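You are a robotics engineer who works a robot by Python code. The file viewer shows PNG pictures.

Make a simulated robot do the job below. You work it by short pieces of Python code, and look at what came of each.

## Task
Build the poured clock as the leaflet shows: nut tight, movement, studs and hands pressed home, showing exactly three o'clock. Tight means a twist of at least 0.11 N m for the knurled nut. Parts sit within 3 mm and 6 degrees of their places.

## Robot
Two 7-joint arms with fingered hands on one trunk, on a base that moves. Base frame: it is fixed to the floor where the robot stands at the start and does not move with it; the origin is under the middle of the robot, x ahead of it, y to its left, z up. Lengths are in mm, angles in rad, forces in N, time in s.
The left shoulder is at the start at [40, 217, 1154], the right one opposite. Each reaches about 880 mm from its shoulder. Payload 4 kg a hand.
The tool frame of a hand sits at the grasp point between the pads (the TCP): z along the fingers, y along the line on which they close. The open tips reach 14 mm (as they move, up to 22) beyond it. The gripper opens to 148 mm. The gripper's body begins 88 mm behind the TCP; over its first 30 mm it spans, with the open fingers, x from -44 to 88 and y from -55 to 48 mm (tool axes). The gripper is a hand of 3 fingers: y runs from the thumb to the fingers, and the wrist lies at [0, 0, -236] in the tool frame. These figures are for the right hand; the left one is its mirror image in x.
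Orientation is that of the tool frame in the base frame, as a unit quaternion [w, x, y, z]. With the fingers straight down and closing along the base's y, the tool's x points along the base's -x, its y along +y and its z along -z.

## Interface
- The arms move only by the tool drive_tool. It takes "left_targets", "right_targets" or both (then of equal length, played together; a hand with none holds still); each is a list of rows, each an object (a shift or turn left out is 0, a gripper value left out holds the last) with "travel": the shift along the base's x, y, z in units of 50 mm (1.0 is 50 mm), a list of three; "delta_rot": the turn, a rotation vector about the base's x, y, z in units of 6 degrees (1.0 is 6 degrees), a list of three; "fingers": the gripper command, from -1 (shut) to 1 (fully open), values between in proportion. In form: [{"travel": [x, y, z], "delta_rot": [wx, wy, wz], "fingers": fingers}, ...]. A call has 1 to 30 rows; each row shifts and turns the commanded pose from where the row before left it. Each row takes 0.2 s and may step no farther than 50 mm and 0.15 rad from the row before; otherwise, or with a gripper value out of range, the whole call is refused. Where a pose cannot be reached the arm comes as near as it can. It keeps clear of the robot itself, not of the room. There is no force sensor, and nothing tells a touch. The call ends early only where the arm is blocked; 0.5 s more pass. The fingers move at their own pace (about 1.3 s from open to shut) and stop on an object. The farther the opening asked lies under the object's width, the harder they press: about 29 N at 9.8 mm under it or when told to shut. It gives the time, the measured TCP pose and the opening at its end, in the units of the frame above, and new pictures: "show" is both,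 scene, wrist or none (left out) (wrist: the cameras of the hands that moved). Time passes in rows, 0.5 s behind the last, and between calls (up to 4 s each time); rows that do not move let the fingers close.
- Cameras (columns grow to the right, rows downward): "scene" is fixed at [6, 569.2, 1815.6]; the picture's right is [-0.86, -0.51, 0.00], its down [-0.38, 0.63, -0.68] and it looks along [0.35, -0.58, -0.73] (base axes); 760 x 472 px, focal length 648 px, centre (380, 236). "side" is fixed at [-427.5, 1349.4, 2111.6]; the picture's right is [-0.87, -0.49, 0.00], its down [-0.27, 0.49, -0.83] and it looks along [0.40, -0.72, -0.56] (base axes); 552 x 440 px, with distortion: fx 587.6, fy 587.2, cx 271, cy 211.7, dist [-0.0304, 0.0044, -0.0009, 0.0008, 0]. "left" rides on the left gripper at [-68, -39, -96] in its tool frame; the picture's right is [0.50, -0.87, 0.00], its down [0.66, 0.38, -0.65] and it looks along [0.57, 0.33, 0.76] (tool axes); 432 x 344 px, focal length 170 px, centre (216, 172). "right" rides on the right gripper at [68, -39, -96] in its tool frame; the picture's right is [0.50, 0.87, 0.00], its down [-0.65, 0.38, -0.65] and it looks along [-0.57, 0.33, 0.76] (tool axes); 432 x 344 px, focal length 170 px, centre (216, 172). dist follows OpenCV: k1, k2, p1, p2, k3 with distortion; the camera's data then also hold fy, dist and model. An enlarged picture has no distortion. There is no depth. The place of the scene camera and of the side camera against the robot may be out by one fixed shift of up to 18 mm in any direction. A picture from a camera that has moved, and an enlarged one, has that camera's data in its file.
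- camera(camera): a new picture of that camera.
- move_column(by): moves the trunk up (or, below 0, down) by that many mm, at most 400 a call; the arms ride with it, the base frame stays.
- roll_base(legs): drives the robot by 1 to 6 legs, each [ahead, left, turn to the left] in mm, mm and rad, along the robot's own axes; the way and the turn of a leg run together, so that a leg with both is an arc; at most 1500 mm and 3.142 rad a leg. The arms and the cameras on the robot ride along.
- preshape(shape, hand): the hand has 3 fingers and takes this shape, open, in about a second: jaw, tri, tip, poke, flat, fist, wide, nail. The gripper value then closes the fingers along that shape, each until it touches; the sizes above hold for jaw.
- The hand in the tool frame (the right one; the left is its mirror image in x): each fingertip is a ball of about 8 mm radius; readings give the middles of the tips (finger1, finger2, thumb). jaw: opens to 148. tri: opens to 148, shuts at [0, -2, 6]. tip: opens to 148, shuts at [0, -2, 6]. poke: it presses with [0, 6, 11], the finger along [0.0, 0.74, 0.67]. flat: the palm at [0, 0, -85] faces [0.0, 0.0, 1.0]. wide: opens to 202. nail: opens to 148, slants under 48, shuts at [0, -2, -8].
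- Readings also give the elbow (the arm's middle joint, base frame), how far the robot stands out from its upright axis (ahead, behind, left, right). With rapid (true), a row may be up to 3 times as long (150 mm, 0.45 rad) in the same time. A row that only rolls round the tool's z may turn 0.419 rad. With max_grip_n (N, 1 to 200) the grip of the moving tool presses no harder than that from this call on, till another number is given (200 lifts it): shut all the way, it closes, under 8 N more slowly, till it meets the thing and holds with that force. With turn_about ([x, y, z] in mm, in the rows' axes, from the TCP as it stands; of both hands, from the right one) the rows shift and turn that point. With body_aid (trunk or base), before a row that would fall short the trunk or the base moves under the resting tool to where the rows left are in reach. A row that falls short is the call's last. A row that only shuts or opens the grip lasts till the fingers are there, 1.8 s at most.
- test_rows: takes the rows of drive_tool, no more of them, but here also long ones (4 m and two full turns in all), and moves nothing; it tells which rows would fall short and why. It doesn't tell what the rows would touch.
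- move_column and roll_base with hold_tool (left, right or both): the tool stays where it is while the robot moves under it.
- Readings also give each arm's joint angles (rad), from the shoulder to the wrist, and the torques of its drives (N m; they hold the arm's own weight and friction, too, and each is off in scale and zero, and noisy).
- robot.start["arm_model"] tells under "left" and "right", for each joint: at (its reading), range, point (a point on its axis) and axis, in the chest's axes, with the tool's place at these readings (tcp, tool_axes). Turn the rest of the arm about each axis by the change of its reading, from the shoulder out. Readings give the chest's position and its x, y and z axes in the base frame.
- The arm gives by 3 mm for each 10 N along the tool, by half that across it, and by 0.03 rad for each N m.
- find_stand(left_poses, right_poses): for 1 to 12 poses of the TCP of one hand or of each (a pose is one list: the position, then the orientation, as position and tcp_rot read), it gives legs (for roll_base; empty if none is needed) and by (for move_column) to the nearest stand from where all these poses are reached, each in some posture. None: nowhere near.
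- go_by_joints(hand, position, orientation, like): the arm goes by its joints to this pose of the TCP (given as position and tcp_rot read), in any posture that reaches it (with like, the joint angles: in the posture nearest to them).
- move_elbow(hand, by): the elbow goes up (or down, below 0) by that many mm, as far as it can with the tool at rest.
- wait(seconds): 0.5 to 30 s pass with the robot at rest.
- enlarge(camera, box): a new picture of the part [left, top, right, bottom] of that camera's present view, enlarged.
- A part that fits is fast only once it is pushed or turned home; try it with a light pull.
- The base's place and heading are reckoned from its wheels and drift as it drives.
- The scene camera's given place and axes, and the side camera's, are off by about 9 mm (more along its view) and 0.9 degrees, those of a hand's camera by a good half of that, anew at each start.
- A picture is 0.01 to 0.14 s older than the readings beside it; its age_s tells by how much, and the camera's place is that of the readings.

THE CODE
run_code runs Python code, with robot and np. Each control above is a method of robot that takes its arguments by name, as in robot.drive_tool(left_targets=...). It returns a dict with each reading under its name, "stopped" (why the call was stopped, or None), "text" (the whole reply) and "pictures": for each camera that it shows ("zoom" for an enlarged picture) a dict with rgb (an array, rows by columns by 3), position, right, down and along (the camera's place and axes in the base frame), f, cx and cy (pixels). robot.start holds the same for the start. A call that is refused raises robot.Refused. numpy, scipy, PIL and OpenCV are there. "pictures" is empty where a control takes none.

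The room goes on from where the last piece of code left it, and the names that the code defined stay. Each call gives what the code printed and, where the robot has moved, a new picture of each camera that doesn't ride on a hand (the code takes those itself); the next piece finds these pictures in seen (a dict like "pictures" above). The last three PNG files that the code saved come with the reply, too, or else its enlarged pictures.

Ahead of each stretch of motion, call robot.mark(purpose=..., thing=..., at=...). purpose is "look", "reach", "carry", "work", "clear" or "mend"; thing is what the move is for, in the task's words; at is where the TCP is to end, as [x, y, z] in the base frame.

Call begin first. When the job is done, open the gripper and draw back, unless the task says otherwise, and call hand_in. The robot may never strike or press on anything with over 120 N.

Request:
begin()

```text
The code runs in /workdir/runs/start0.
t: 0.0
left_position: [452.8, -24.2, 1059.2]
left_tcp_rot: [0.0, 0.0, 1.0, 0.001]
left_opening: 147.8
left_shape: jaw
left_fingertips: [[-71.1, 40.8, 6.0], [70.7, 40.5, 5.9], [-0.5, -81.3, 5.4]]
left_joint angles: [1.901, 0.171, -1.571, 1.609, -1.892, 1.972, -0.773]
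left_joint torques: [16.94, 1.04, 8.91, -0.77, -0.09, 0.01, -0.24]
left_elbow: [384.8, 252.2, 1271.7]
right_position: [165.0, -589.3, 1080.4]
right_tcp_rot: [-0.001, 0.0, 1.0, 0.0]
right_opening: 148.0
right_shape: jaw
right_fingertips: [[70.8, 40.7, 6.4], [-70.8, 41.5, 6.5], [0.0, -82.8, 6.0]]
right_joint angles: [1.789, 0.438, 1.122, 1.932, 0.41, 2.302, -1.726]
right_joint torques: [10.48, -2.07, -5.48, -1.35, 0.08, -0.02, 0.18]
right_elbow: [350.2, -398.7, 1236.8]
trunk travel left (down, up): [-325.0, 181.0]
robot x, y, heading: [0.6, -4.1, -0.005]
stands out: [547.0, 276.0, 302.0, 679.0]
chest position: [3.2, -1.1, 1156.7]
chest axes: [[1.0, 0.0, -0.0031], [0.0, 1.0, 0.0012], [0.0031, -0.0012, 1.0]]
at 0 s; pictures: scene, side
```

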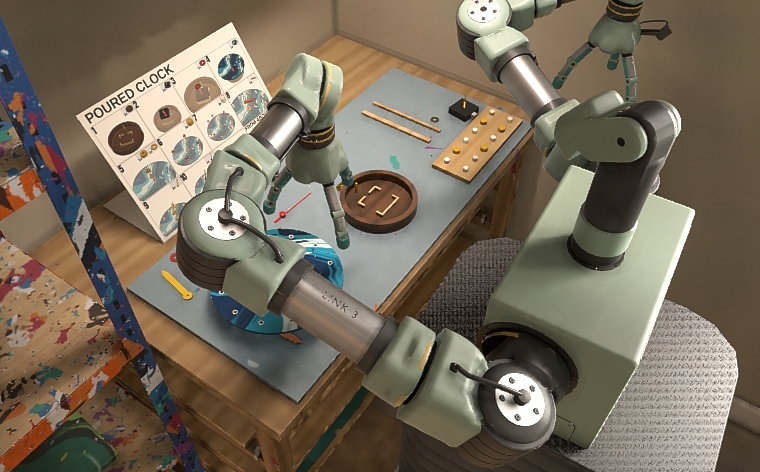

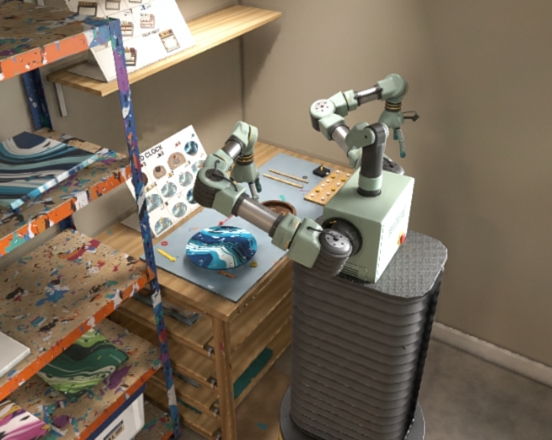

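```python
from PIL import Image
import json
print(robot.start.keys())
print(robot.start['arm_model'])
def save(p,name):
    Image.fromarray(np.asarray(p['rgb']).astype(np.uint8)).save(name)
r=robot.enlarge(camera='scene',box=[70,15,290,245])
print({k:v for k,v in r['pictures']['zoom'].items() if k!='rgb'}, r['pictures']['zoom']['rgb'].shape)
save(r['pictures']['zoom'],'a.png')
r=robot.enlarge(camera='side',box=[120,115,230,245])
save(r['pictures']['zoom'],'b.png')
r=robot.camera(camera='left')
print({k:v for k,v in r['pictures']['left'].items() if k!='rgb'})
save(r['pictures']['left'],'c.png')
```

```text
dict_keys(['stopped', 'text', 't', 'left_position', 'left_tcp_rot', 'left_opening', 'left_shape', 'left_fingertips', 'left_joint angles', 'left_joint torques', 'left_elbow', 'right_position', 'right_tcp_rot', 'right_opening', 'right_shape', 'right_fingertips', 'right_joint angles', 'right_joint torques', 'right_elbow', 'trunk travel left (down, up)', 'robot x, y, heading', 'stands out', 'chest position', 'chest axes', 'pictures', 'arm_model'])
{'left': {'at': [1.90136, 0.17069, -1.57045, 1.6085, -1.89246, 1.97222, -0.77231], 'range': [[-1.15192, 2.96706], [-0.40143, 2.56563], [-2.56563, 2.56563], [0.03491, 2.51327], [-2.86234, 2.86234], [-2.86234, 2.86234], [-3.00197, 3.00197]], 'point': [[36.5, 147.8, -2.4], [36.5, 217.9, -2.5], [138.5, 236.6, 32.8], [381.4, 250.5, 117.0], [420.7, 166.4, 130.7], [444.3, -20.8, 139.2], [444.6, -20.9, 84.2]], 'axis': [[0.0, -1.0, 0.0012], [-0.3274, 0.0011, 0.9449], [-0.9312, -0.1702, -0.3225], [0.3275, -0.0014, -0.9449], [-0.1251, 0.9911, -0.0448], [0.6172, 0.6053, 0.5027], [-0.0054, 0.0013, 1.0]], 'slides': [False, False, False, False, False, False, False], 'tcp': [445.6, -21.2, -96.5], 'tool_axes': [[-1.0, -0.0006, -0.0054], [-0.0005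, 1.0, -0.0013], [0.0054, -0.0013, -1.0]]}, 'right': {'at': [1.78949, 0.43808, 1.12225, 1.93208, 0.41085, 2.30174, -1.72648], 'range': [[-1.15192, 2.96706], [-0.40143, 2.56563], [-2.56563, 2.56563], [0.03491, 2.51327], [-2.86234, 2.86234], [-2.86234, 2.86234], [-3.00197, 3.00197]], 'point': [[36.5, -145.0, -2.0], [36.5, -215.2, -2.0], [133.3, -261.6, 19.9], [345.1, -394.5, 81.2], [298.2, -469.6, 112.4], [156.5, -585.4, 159.2], [156.8, -585.5, 104.2]], 'axis': [[0.0, -1.0, 0.0012], [0.2199, -0.0012, -0.9755], [0.8834, -0.4239, 0.1997], [0.0187, -0.3938, -0.919], [-0.7503, -0.6131, 0.2474], [-0.1318, -0.8561, -0.4997], [0.0051, -0.0014, -1.0]], 'slides': [False, False, False, False, False, False, False], 'tcp': [157.7, -585.7, -76.5], 'tool_axes': [[-1.0, 0.0001, -0.0051], [0.0001, 1.0, -0.0014], [0.0051, -0.0014, -1.0]]}}
{'position': array([   6. ,  569.2, 1815.6]), 'right': array([-0.8592, -0.5116,  0.    ]), 'down': array([-0.3754,  0.6305, -0.6793]), 'along': array([ 0.3475, -0.5837, -0.7338]), 'f': 1330.6, 'cx': 779.8, 'cy': 453.5, 'age_s': 0.029} (472, 760, 3)
{'position': array([ 517.9,  -62.8, 1156.1]), 'right': array([-5.005e-01, -8.657e-01,  7.000e-04]), 'down': array([-0.6542,  0.3787,  0.6547]), 'along': array([-0.5671,  0.3272, -0.7559]), 'f': 170.2, 'cx': 216.0, 'cy': 172.0, 'age_s': 0.029}
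at 0 s; pictures: a.png, b.png, c.png
```

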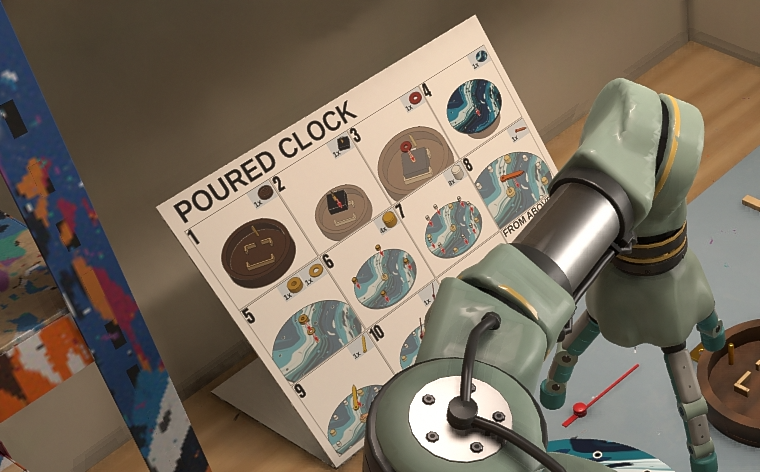

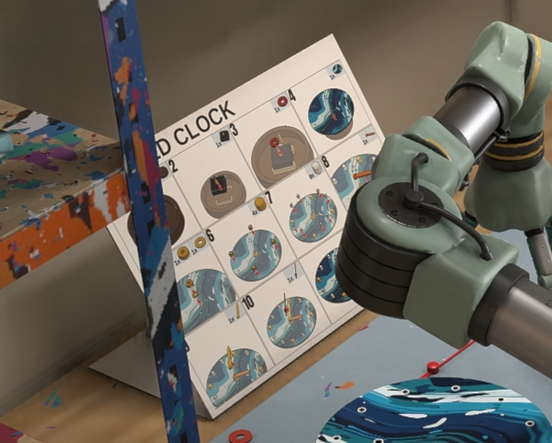

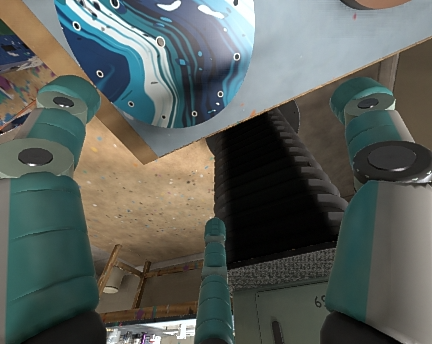

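```python
def zoom(cam,box,name=None,scale=1):
    r=robot.enlarge(camera=cam,box=[float(b) for b in box])
    p=r['pictures']['zoom']
    if name:
        im=Image.fromarray(np.asarray(p['rgb']).astype(np.uint8))
        if scale!=1: im=im.resize((int(im.width*scale),int(im.height*scale)),Image.LANCZOS)
        im.save(name)
    return p
zoom('scene',[88,90,188,165],'a.png',1.6)
zoom('scene',[170,30,270,115],'b.png',1.6)
zoom('scene',[115,130,215,205],'c.png',1.6)
```

```text
at 0 s; pictures: a.png, b.png, c.png
```

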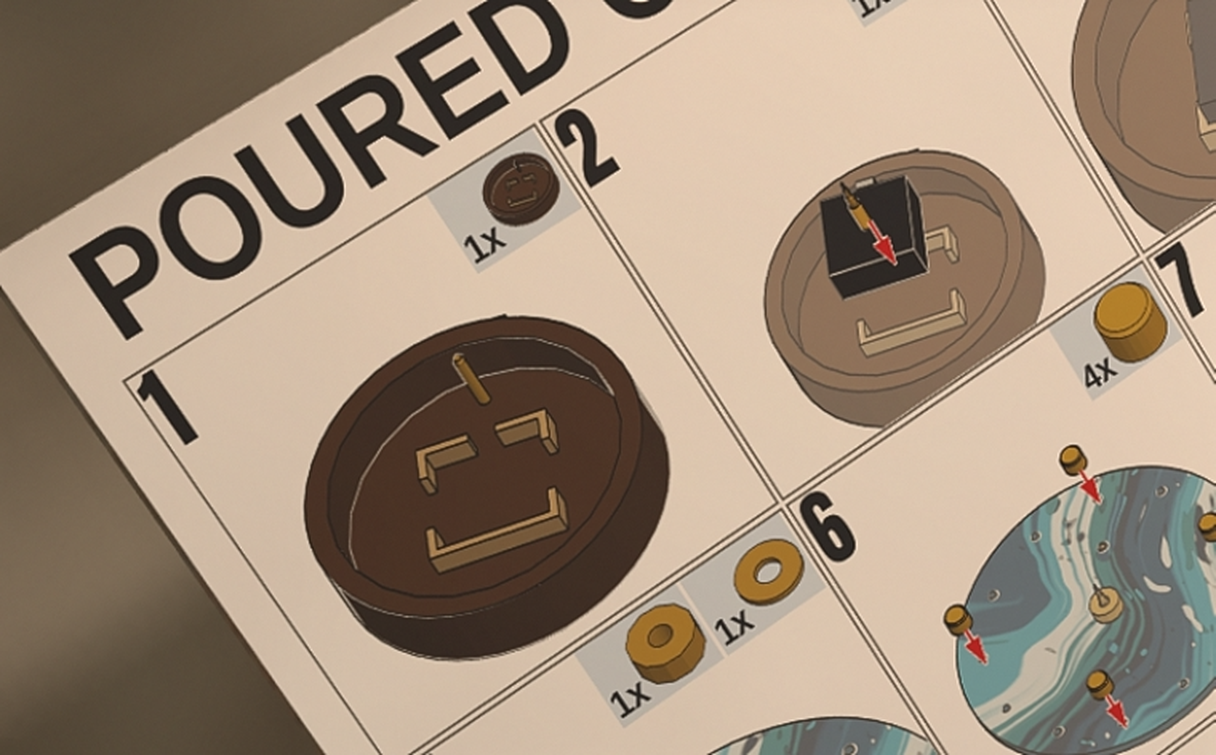

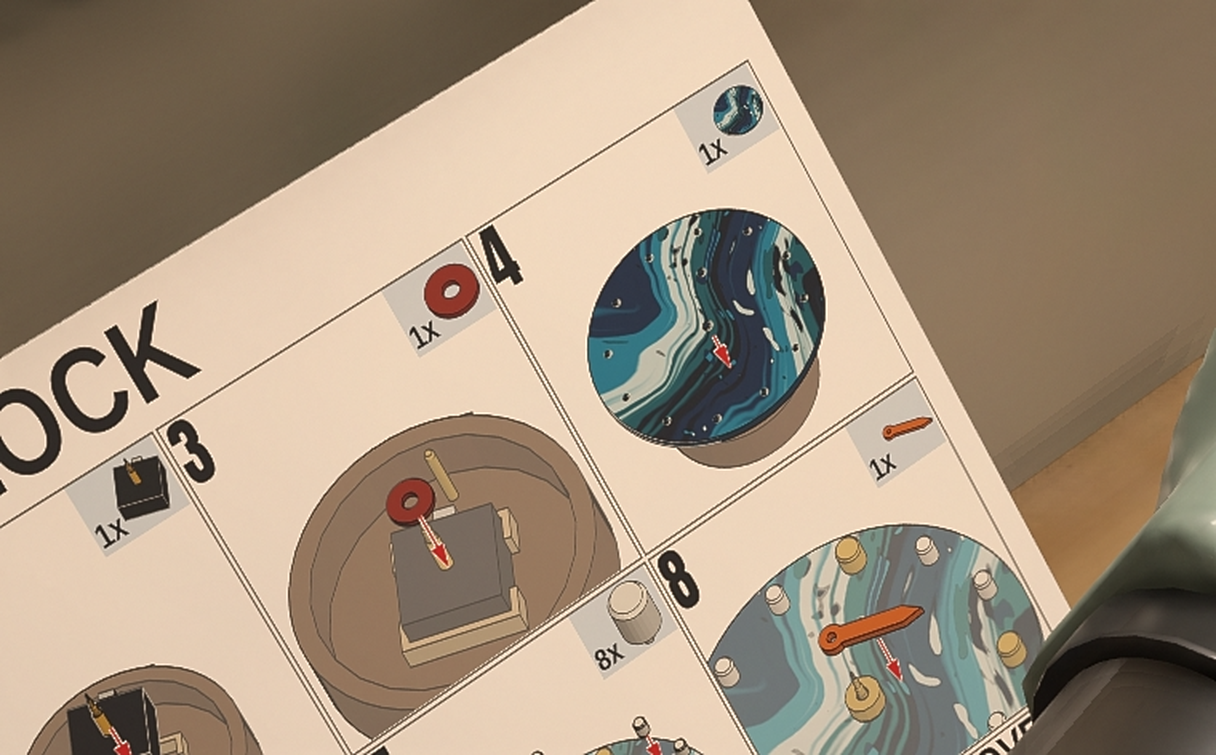

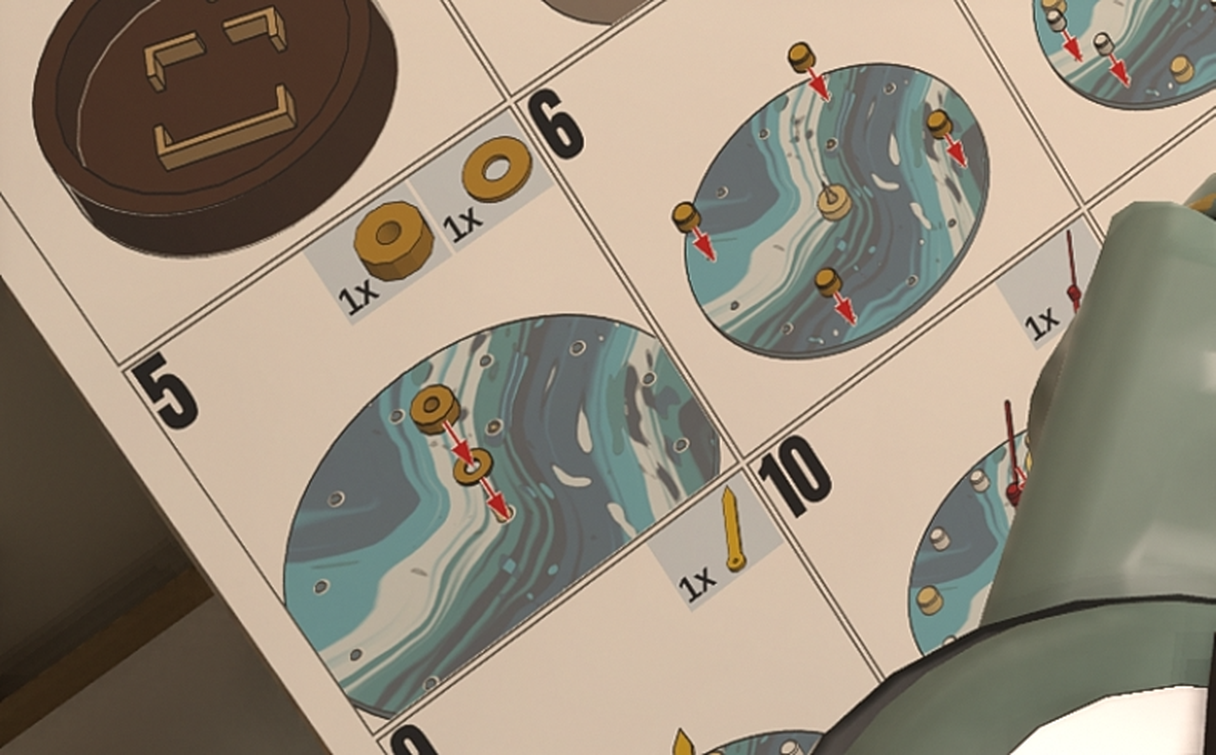

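```python
zoom('side',[150,170,222,240],'a.png',1.8)
zoom('scene',[330,150,440,245],'b.png',1.6)
zoom('scene',[400,85,535,190],'c.png',1.6)
```

```text
at 0 s; pictures: a.png, b.png, c.png
```

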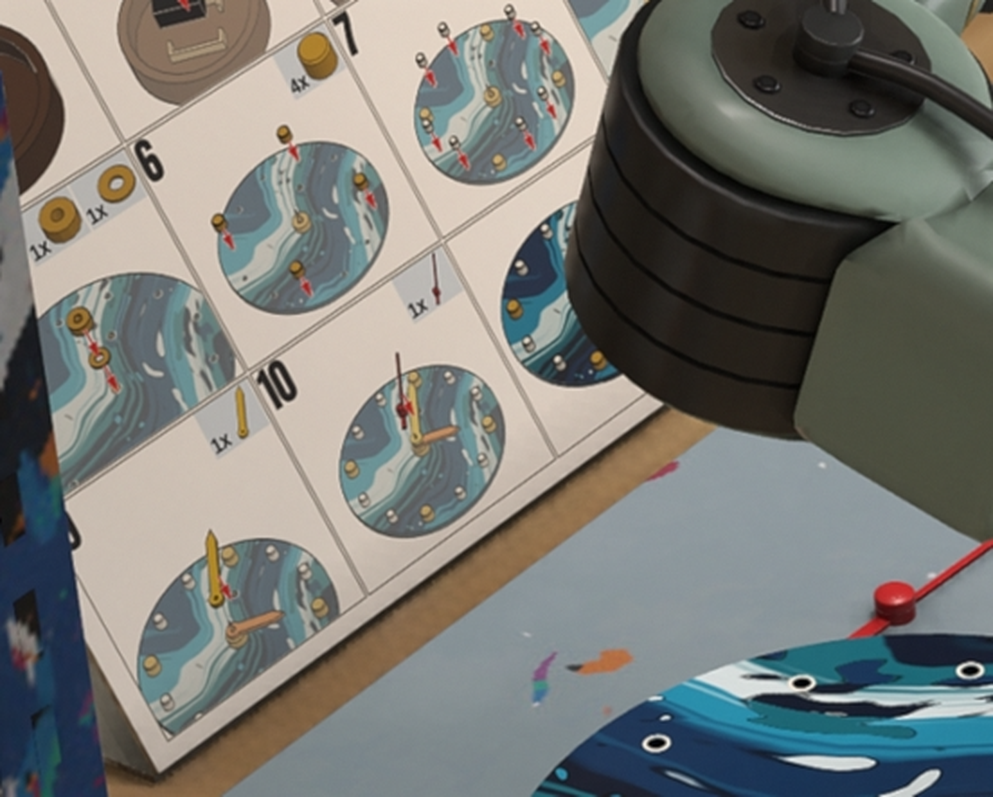

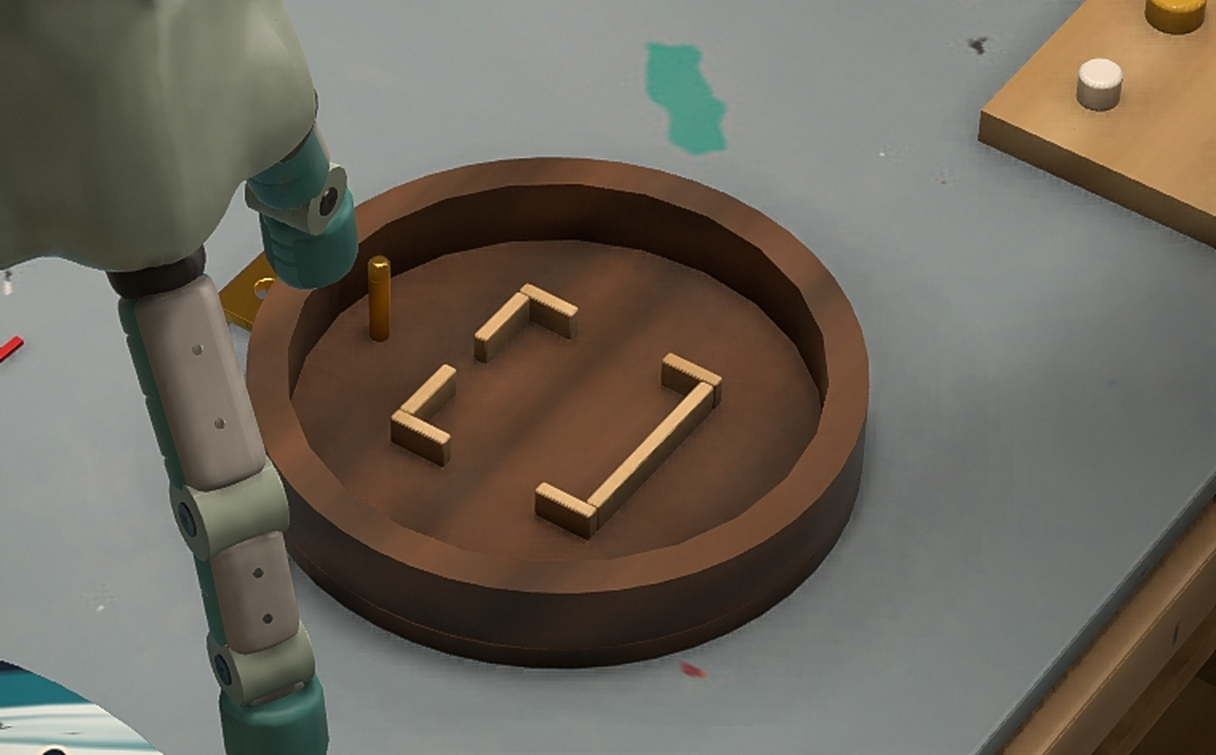

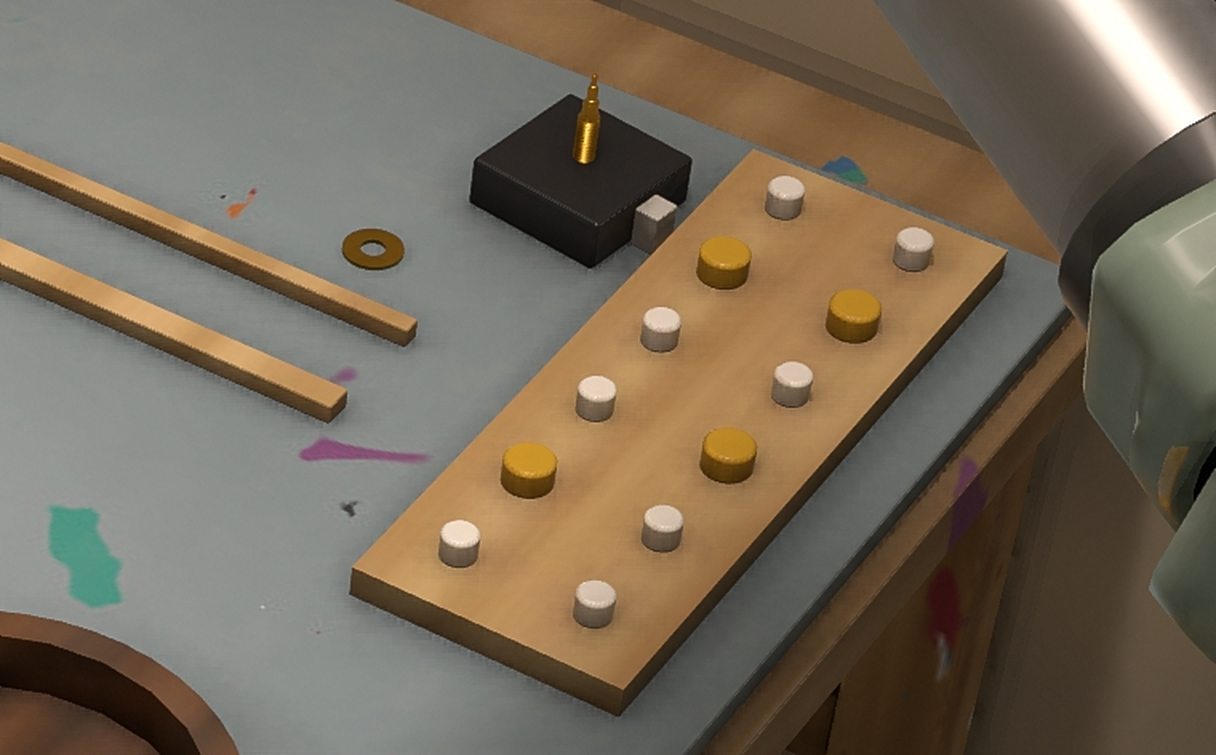

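```python
zoom('side',[145,205,285,305],'a.png',2)
zoom('scene',[120,180,400,400],'b.png',1.6)
zoom('side',[240,140,365,225],'c.png',2)
```

```text
at 0 s; pictures: a.png, b.png, c.png
```

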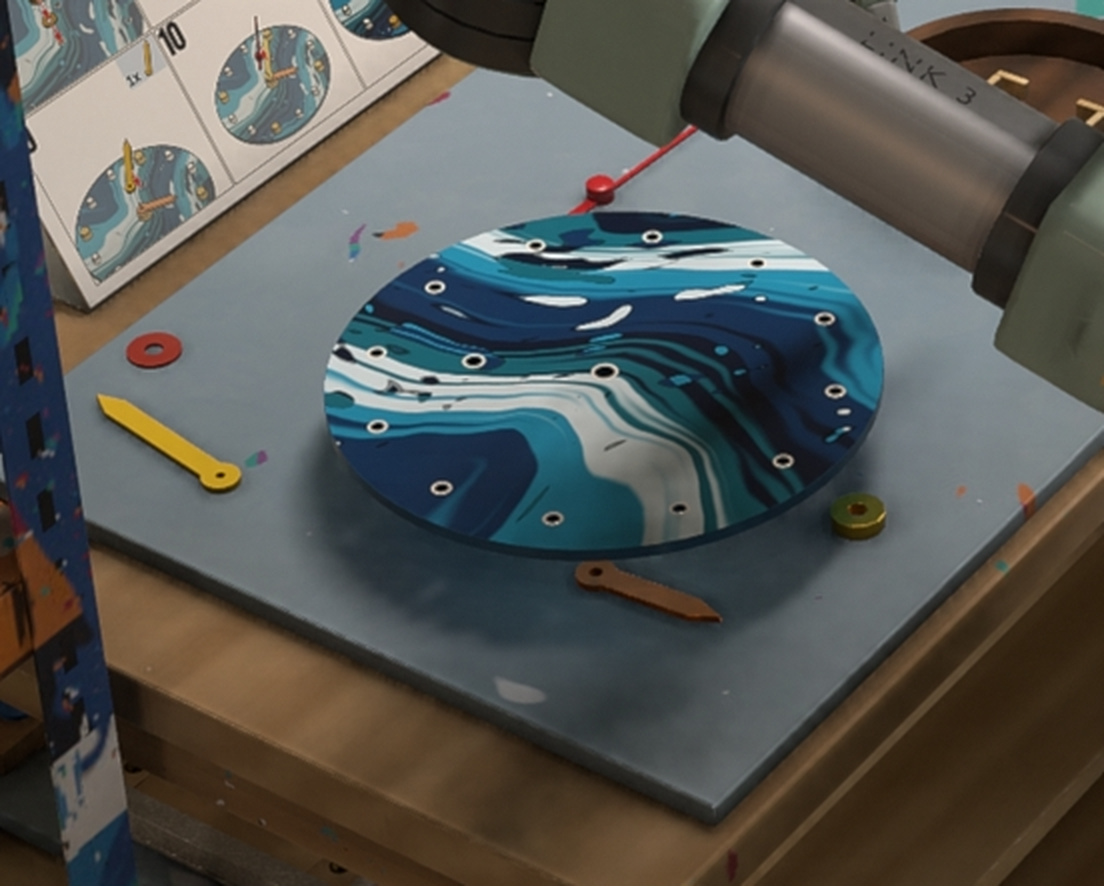

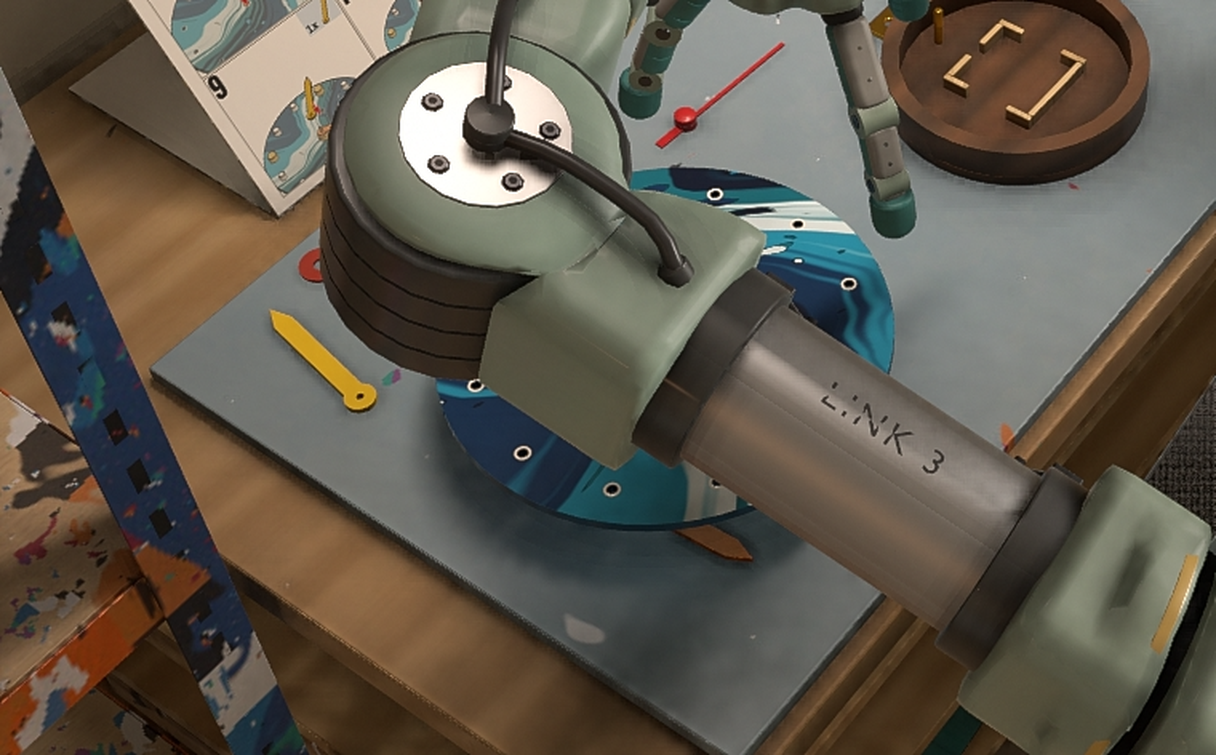

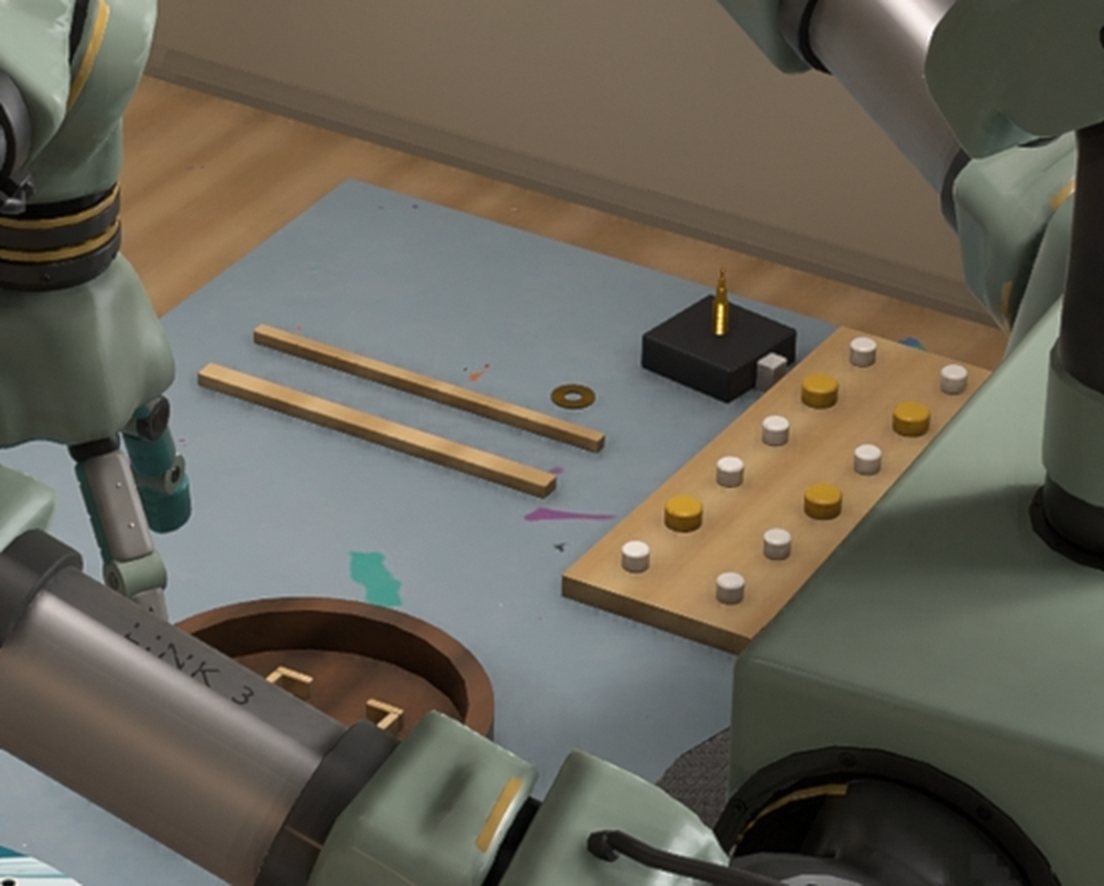

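```python
import cv2, pickle, os
from scipy.spatial.transform import Rotation as Rot
from PIL import ImageDraw
np.set_printoptions(precision=2,suppress=True,linewidth=160)
r=robot.camera(camera='right'); save(r['pictures']['right'],'c.png')
print(r.keys())
print({k:v for k,v in r['pictures']['right'].items() if k!='rgb'})
print({k:v for k,v in robot.start['pictures']['scene'].items() if k!='rgb'})
print({k:v for k,v in robot.start['pictures']['side'].items() if k!='rgb'})
p=zoom('left',[50,0,270,175],'a.png',2.5)
print({k:v for k,v in p.items() if k!='rgb'},p['rgb'].shape)
p=zoom('side',[145,205,285,305])
print({k:v for k,v in p.items() if k!='rgb'},p['rgb'].shape)
print([m for m in dir(robot) if not m.startswith('_')])
```

```text
dict_keys(['stopped', 'text', 'taken', 'pictures'])
{'position': array([  98.3, -627.5, 1176. ]), 'right': array([-0.5 ,  0.87,  0.  ]), 'down': array([0.66, 0.38, 0.65]), 'along': array([ 0.57,  0.33, -0.76]), 'f': 170.2, 'cx': 216.0, 'cy': 172.0, 'age_s': 0.046}
{'position': array([   6. ,  569.2, 1815.6]), 'right': array([-0.86, -0.51,  0.  ]), 'down': array([-0.38,  0.63, -0.68]), 'along': array([ 0.35, -0.58, -0.73]), 'f': 648.4, 'cx': 380.0, 'cy': 236.0, 'age_s': 0.029}
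{'position': array([-427.5, 1349.4, 2111.6]), 'right': array([-0.87, -0.49,  0.  ]), 'down': array([-0.27,  0.49, -0.83]), 'along': array([ 0.4 , -0.72, -0.56]), 'f': 587.6, 'cx': 271.0, 'cy': 211.7, 'fy': 587.2, 'dist': array([-0.03,  0.  , -0.  ,  0.  ,  0.  ]), 'model': 'radial', 'age_s': 0.021}
{'position': array([ 517.9,  -62.8, 1156.1]), 'right': array([-0.5 , -0.87,  0.  ]), 'down': array([-0.65,  0.38,  0.65]), 'along': array([-0.57,  0.33, -0.76]), 'f': 334.1, 'cx': 326.0, 'cy': 337.7, 'age_s': 0.029} (344, 432, 3)
{'position': array([-427.5, 1349.4, 2111.6]), 'right': array([-0.87, -0.49,  0.  ]), 'down': array([-0.27,  0.49, -0.83]), 'along': array([ 0.4 , -0.72, -0.56]), 'f': 2310.6, 'cx': 496.8, 'cy': 50.3, 'age_s': 0.021} (443, 552, 3)
['Refused', 'start']
at 0 s; pictures: c.png, a.png
```

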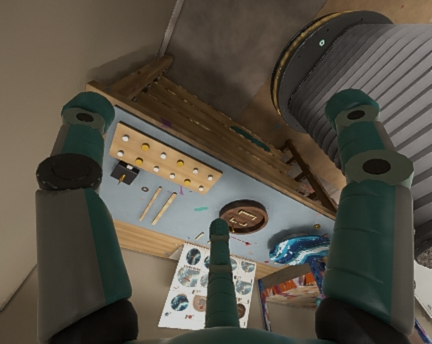

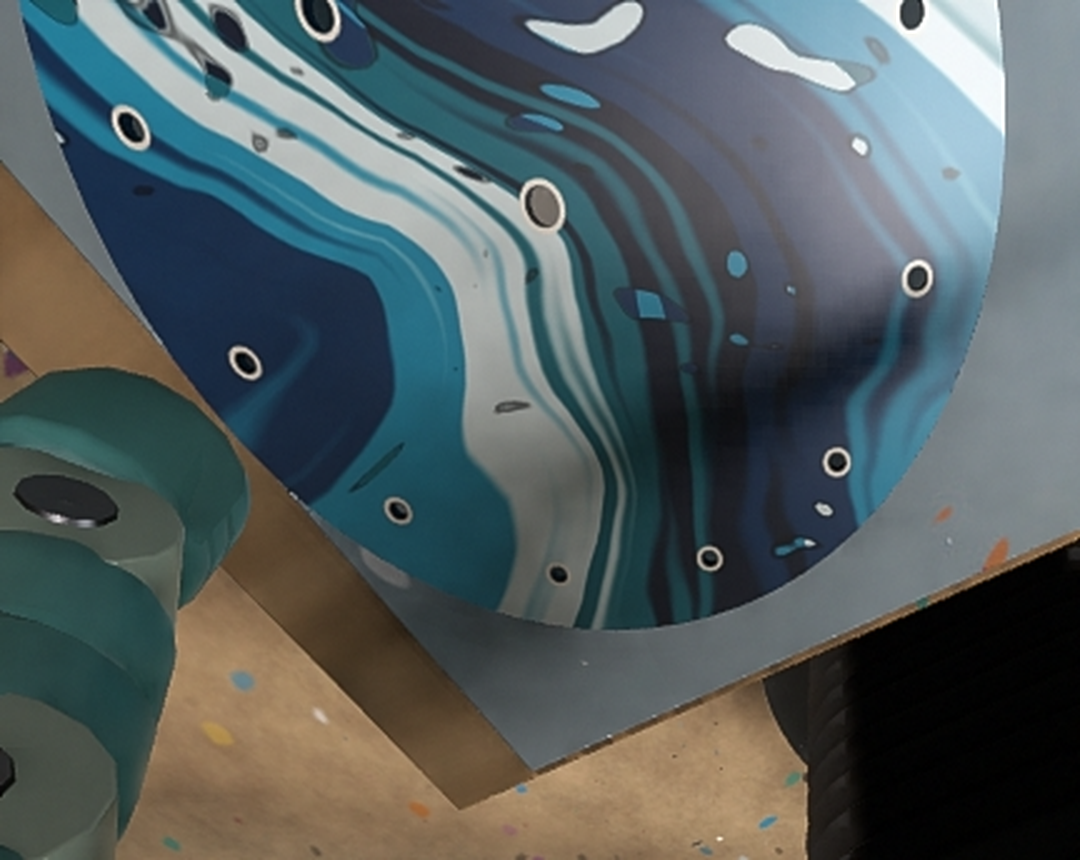

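```python
lib='''
import numpy as np, cv2, pickle
from PIL import Image, ImageDraw
from scipy.spatial.transform import Rotation as Rot
SZ={'scene':(760,472),'side':(552,440),'left':(432,344),'right':(432,344)}
K0={'scene':(648.4,380,236),'side':(587.6,271,211.7),'left':(170.2,216,172),'right':(170.2,216,172)}
def q2R(q): return Rot.from_quat([q[1],q[2],q[3],q[0]]).as_matrix()
def R2q(R):
    q=Rot.from_matrix(R).as_quat(); return [float(q[3]),float(q[0]),float(q[1]),float(q[2])]
def ortho(M):
    U,S,Vt=np.linalg.svd(M); return U@Vt
'''
exec(lib)
V={}   # stored views
def hires(cam,box,k,name=None):
    """stitched enlarged view; box in plain pixels; k magnification"""
    W,H=SZ[cam]; f0,cx0,cy0=K0[cam]
    x0,y0,x1,y1=[float(b) for b in box]
    x0=max(x0,0);y0=max(y0,0);x1=min(x1,W);y1=min(y1,H)
    tw,th=W/k,H/k
    nx=int(np.ceil((x1-x0-tw)/(tw*0.9)-1e-6))+1 if x1-x0>tw else 1
    ny=int(np.ceil((y1-y0-th)/(th*0.9)-1e-6))+1 if y1-y0>th else 1
    xs=np.linspace(x0,max(x0,x1-tw),nx); ys=np.linspace(y0,max(y0,y1-th),ny)
    ow,oh=int(round((x1-x0)*k)),int(round((y1-y0)*k))
    F=f0*k; CX=(cx0-x0)*k; CY=(cy0-y0)*k
    acc=np.zeros((oh,ow,3),np.float32); wt=np.zeros((oh,ow),np.float32)
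    for yy in ys:
        for xx in xs:
            xx=min(xx,W-tw); yy=min(yy,H-th)
            p=robot.enlarge(camera=cam,box=[float(xx),float(yy),float(min(W,xx+tw)),float(min(H,yy+th))])['pictures']['zoom']
            s=F/p['f']
            M=np.array([[s,0,CX-s*p['cx']+0.5*s-0.5],[0,s,CY-s*p['cy']+0.5*s-0.5]])
            h,w=p['rgb'].shape[:2]
            wx=np.minimum(np.arange(w)+1,w-np.arange(w)).clip(0,20); wy=np.minimum(np.arange(h)+1,h-np.arange(h)).clip(0,20)
            m=(wy[:,None]*wx[None,:]).astype(np.float32)
            im=cv2.warpAffine(p['rgb'].astype(np.float32),M,(ow,oh),flags=cv2.INTER_CUBIC,borderMode=cv2.BORDER_REPLICATE)
            mm=cv2.warpAffine(m,M,(ow,oh),flags=cv2.INTER_LINEAR)
            acc+=im*mm[...,None]; wt+=mm
    img=(acc/np.maximum(wt,1e-6)[...,None]).clip(0,255).astype(np.uint8)
    v=dict(cam=cam,rgb=img,f=F,cx=CX,cy=CY,C=np.array(p['position'],float),R=ortho(np.array([p['right'],p['down'],p['along']],float).T))
    if cam in('left','right'):
        v['tp']=np.array(S[cam+'_position'],float); v['tq']=np.array(S[cam+'_tcp_rot'],float)
    if name: V[name]=v
    return v
def show(v,name,box=None,scale=1,gamma=1):
    im=v['rgb'] if isinstance(v,dict) else v
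    if gamma!=1: im=(255*(im/255.)**gamma).astype(np.uint8)
    im=Image.fromarray(im)
    if box is not None: im=im.crop([int(b) for b in box])
    if scale!=1: im=im.resize((int(im.width*scale),int(im.height*scale)),Image.LANCZOS)
    im.save(name)
S=robot.start
import time
t0=time.time()
v=hires('right',[100,115,345,275],6,'r0'); show(v,'a.png',gamma=0.8)
print(time.time()-t0)
v=hires('scene',[320,60,540,250],6,'sc0a'); show(v,'b.png')
print(time.time()-t0)
```

```text
12.505874395370483
22.55492639541626
at 0 s; pictures: a.png, b.png
```

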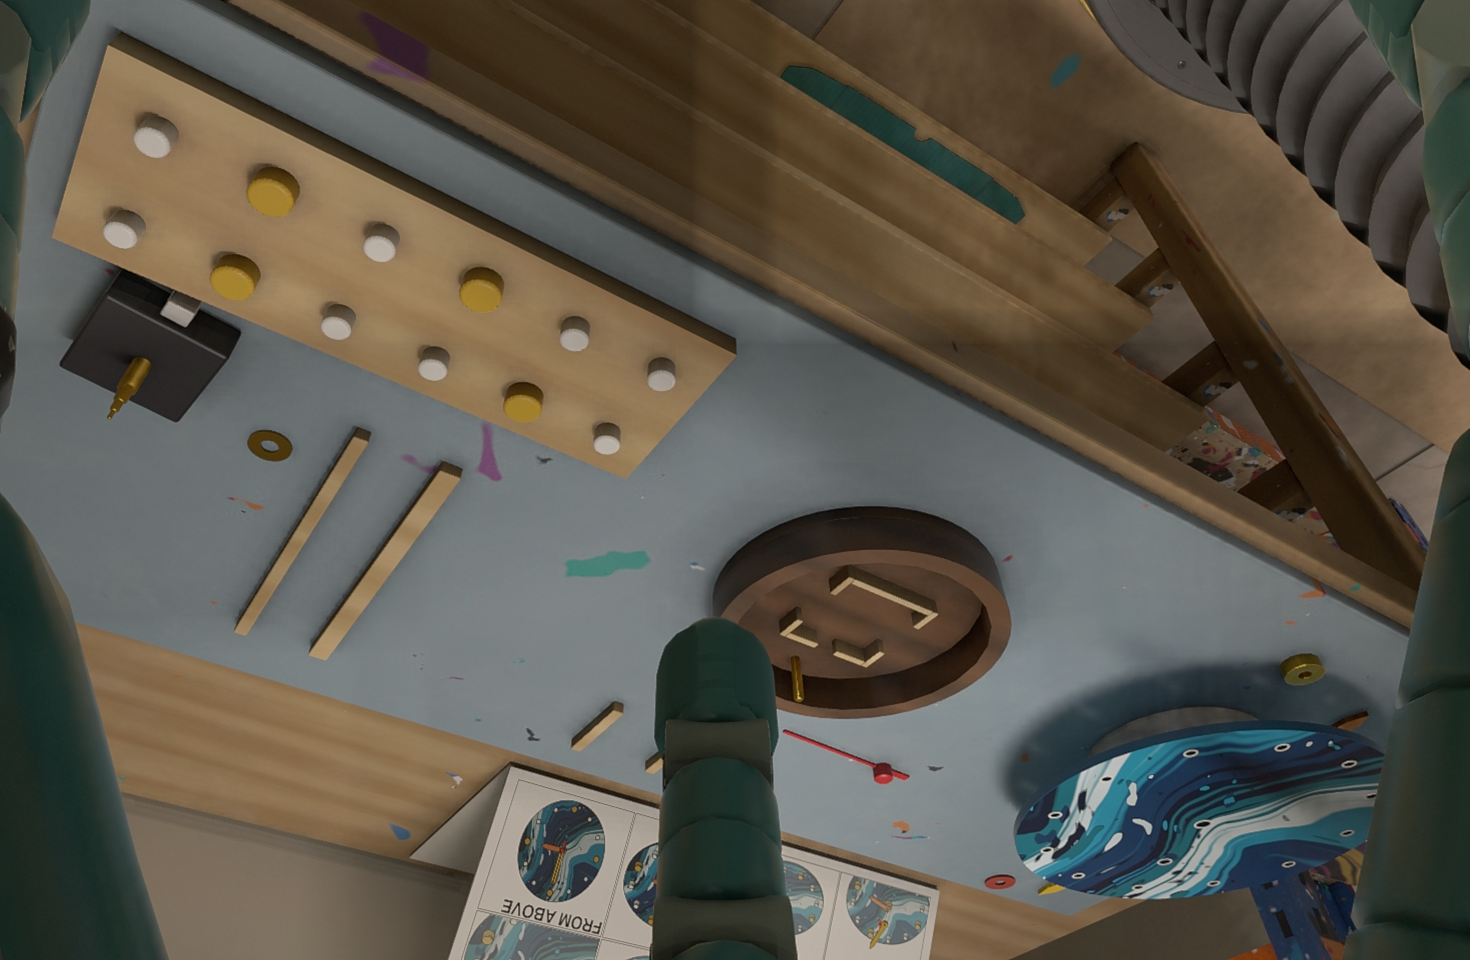

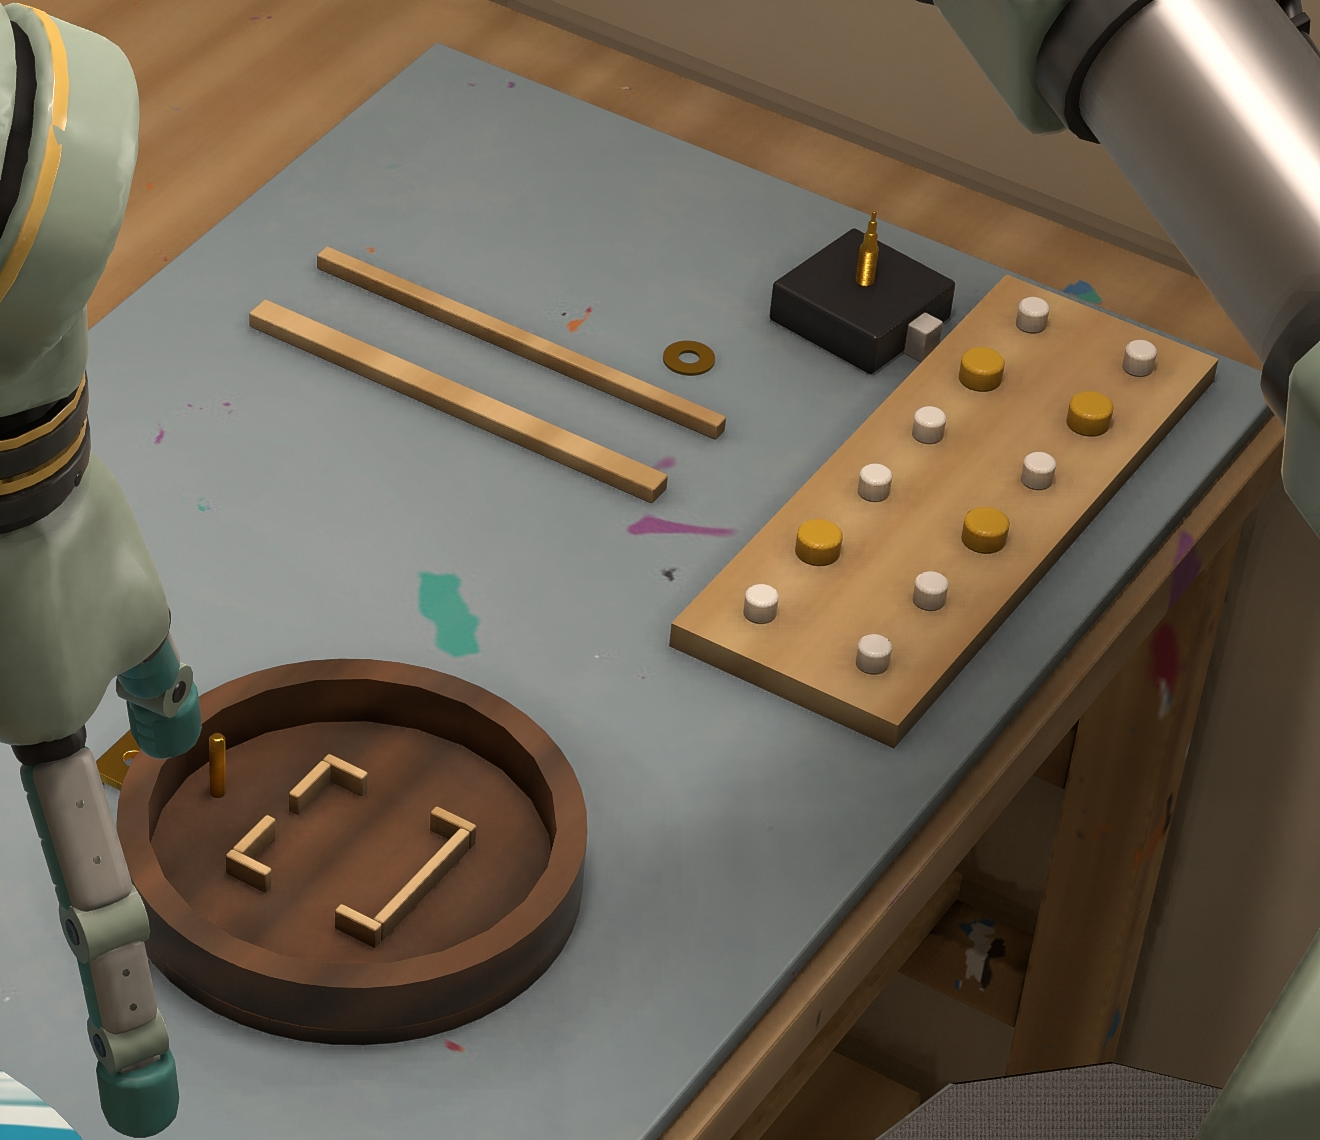

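```python
v=hires('scene',[120,185,400,405],5,'sc0b'); show(v,'a.png')
v=hires('side',[145,145,365,305],6,'sd0'); show(v,'b.png')
v=hires('left',[30,0,432,175],4,'l0'); show(v,'c.png')
```

```text
at 0 s; pictures: a.png, b.png, c.png
```

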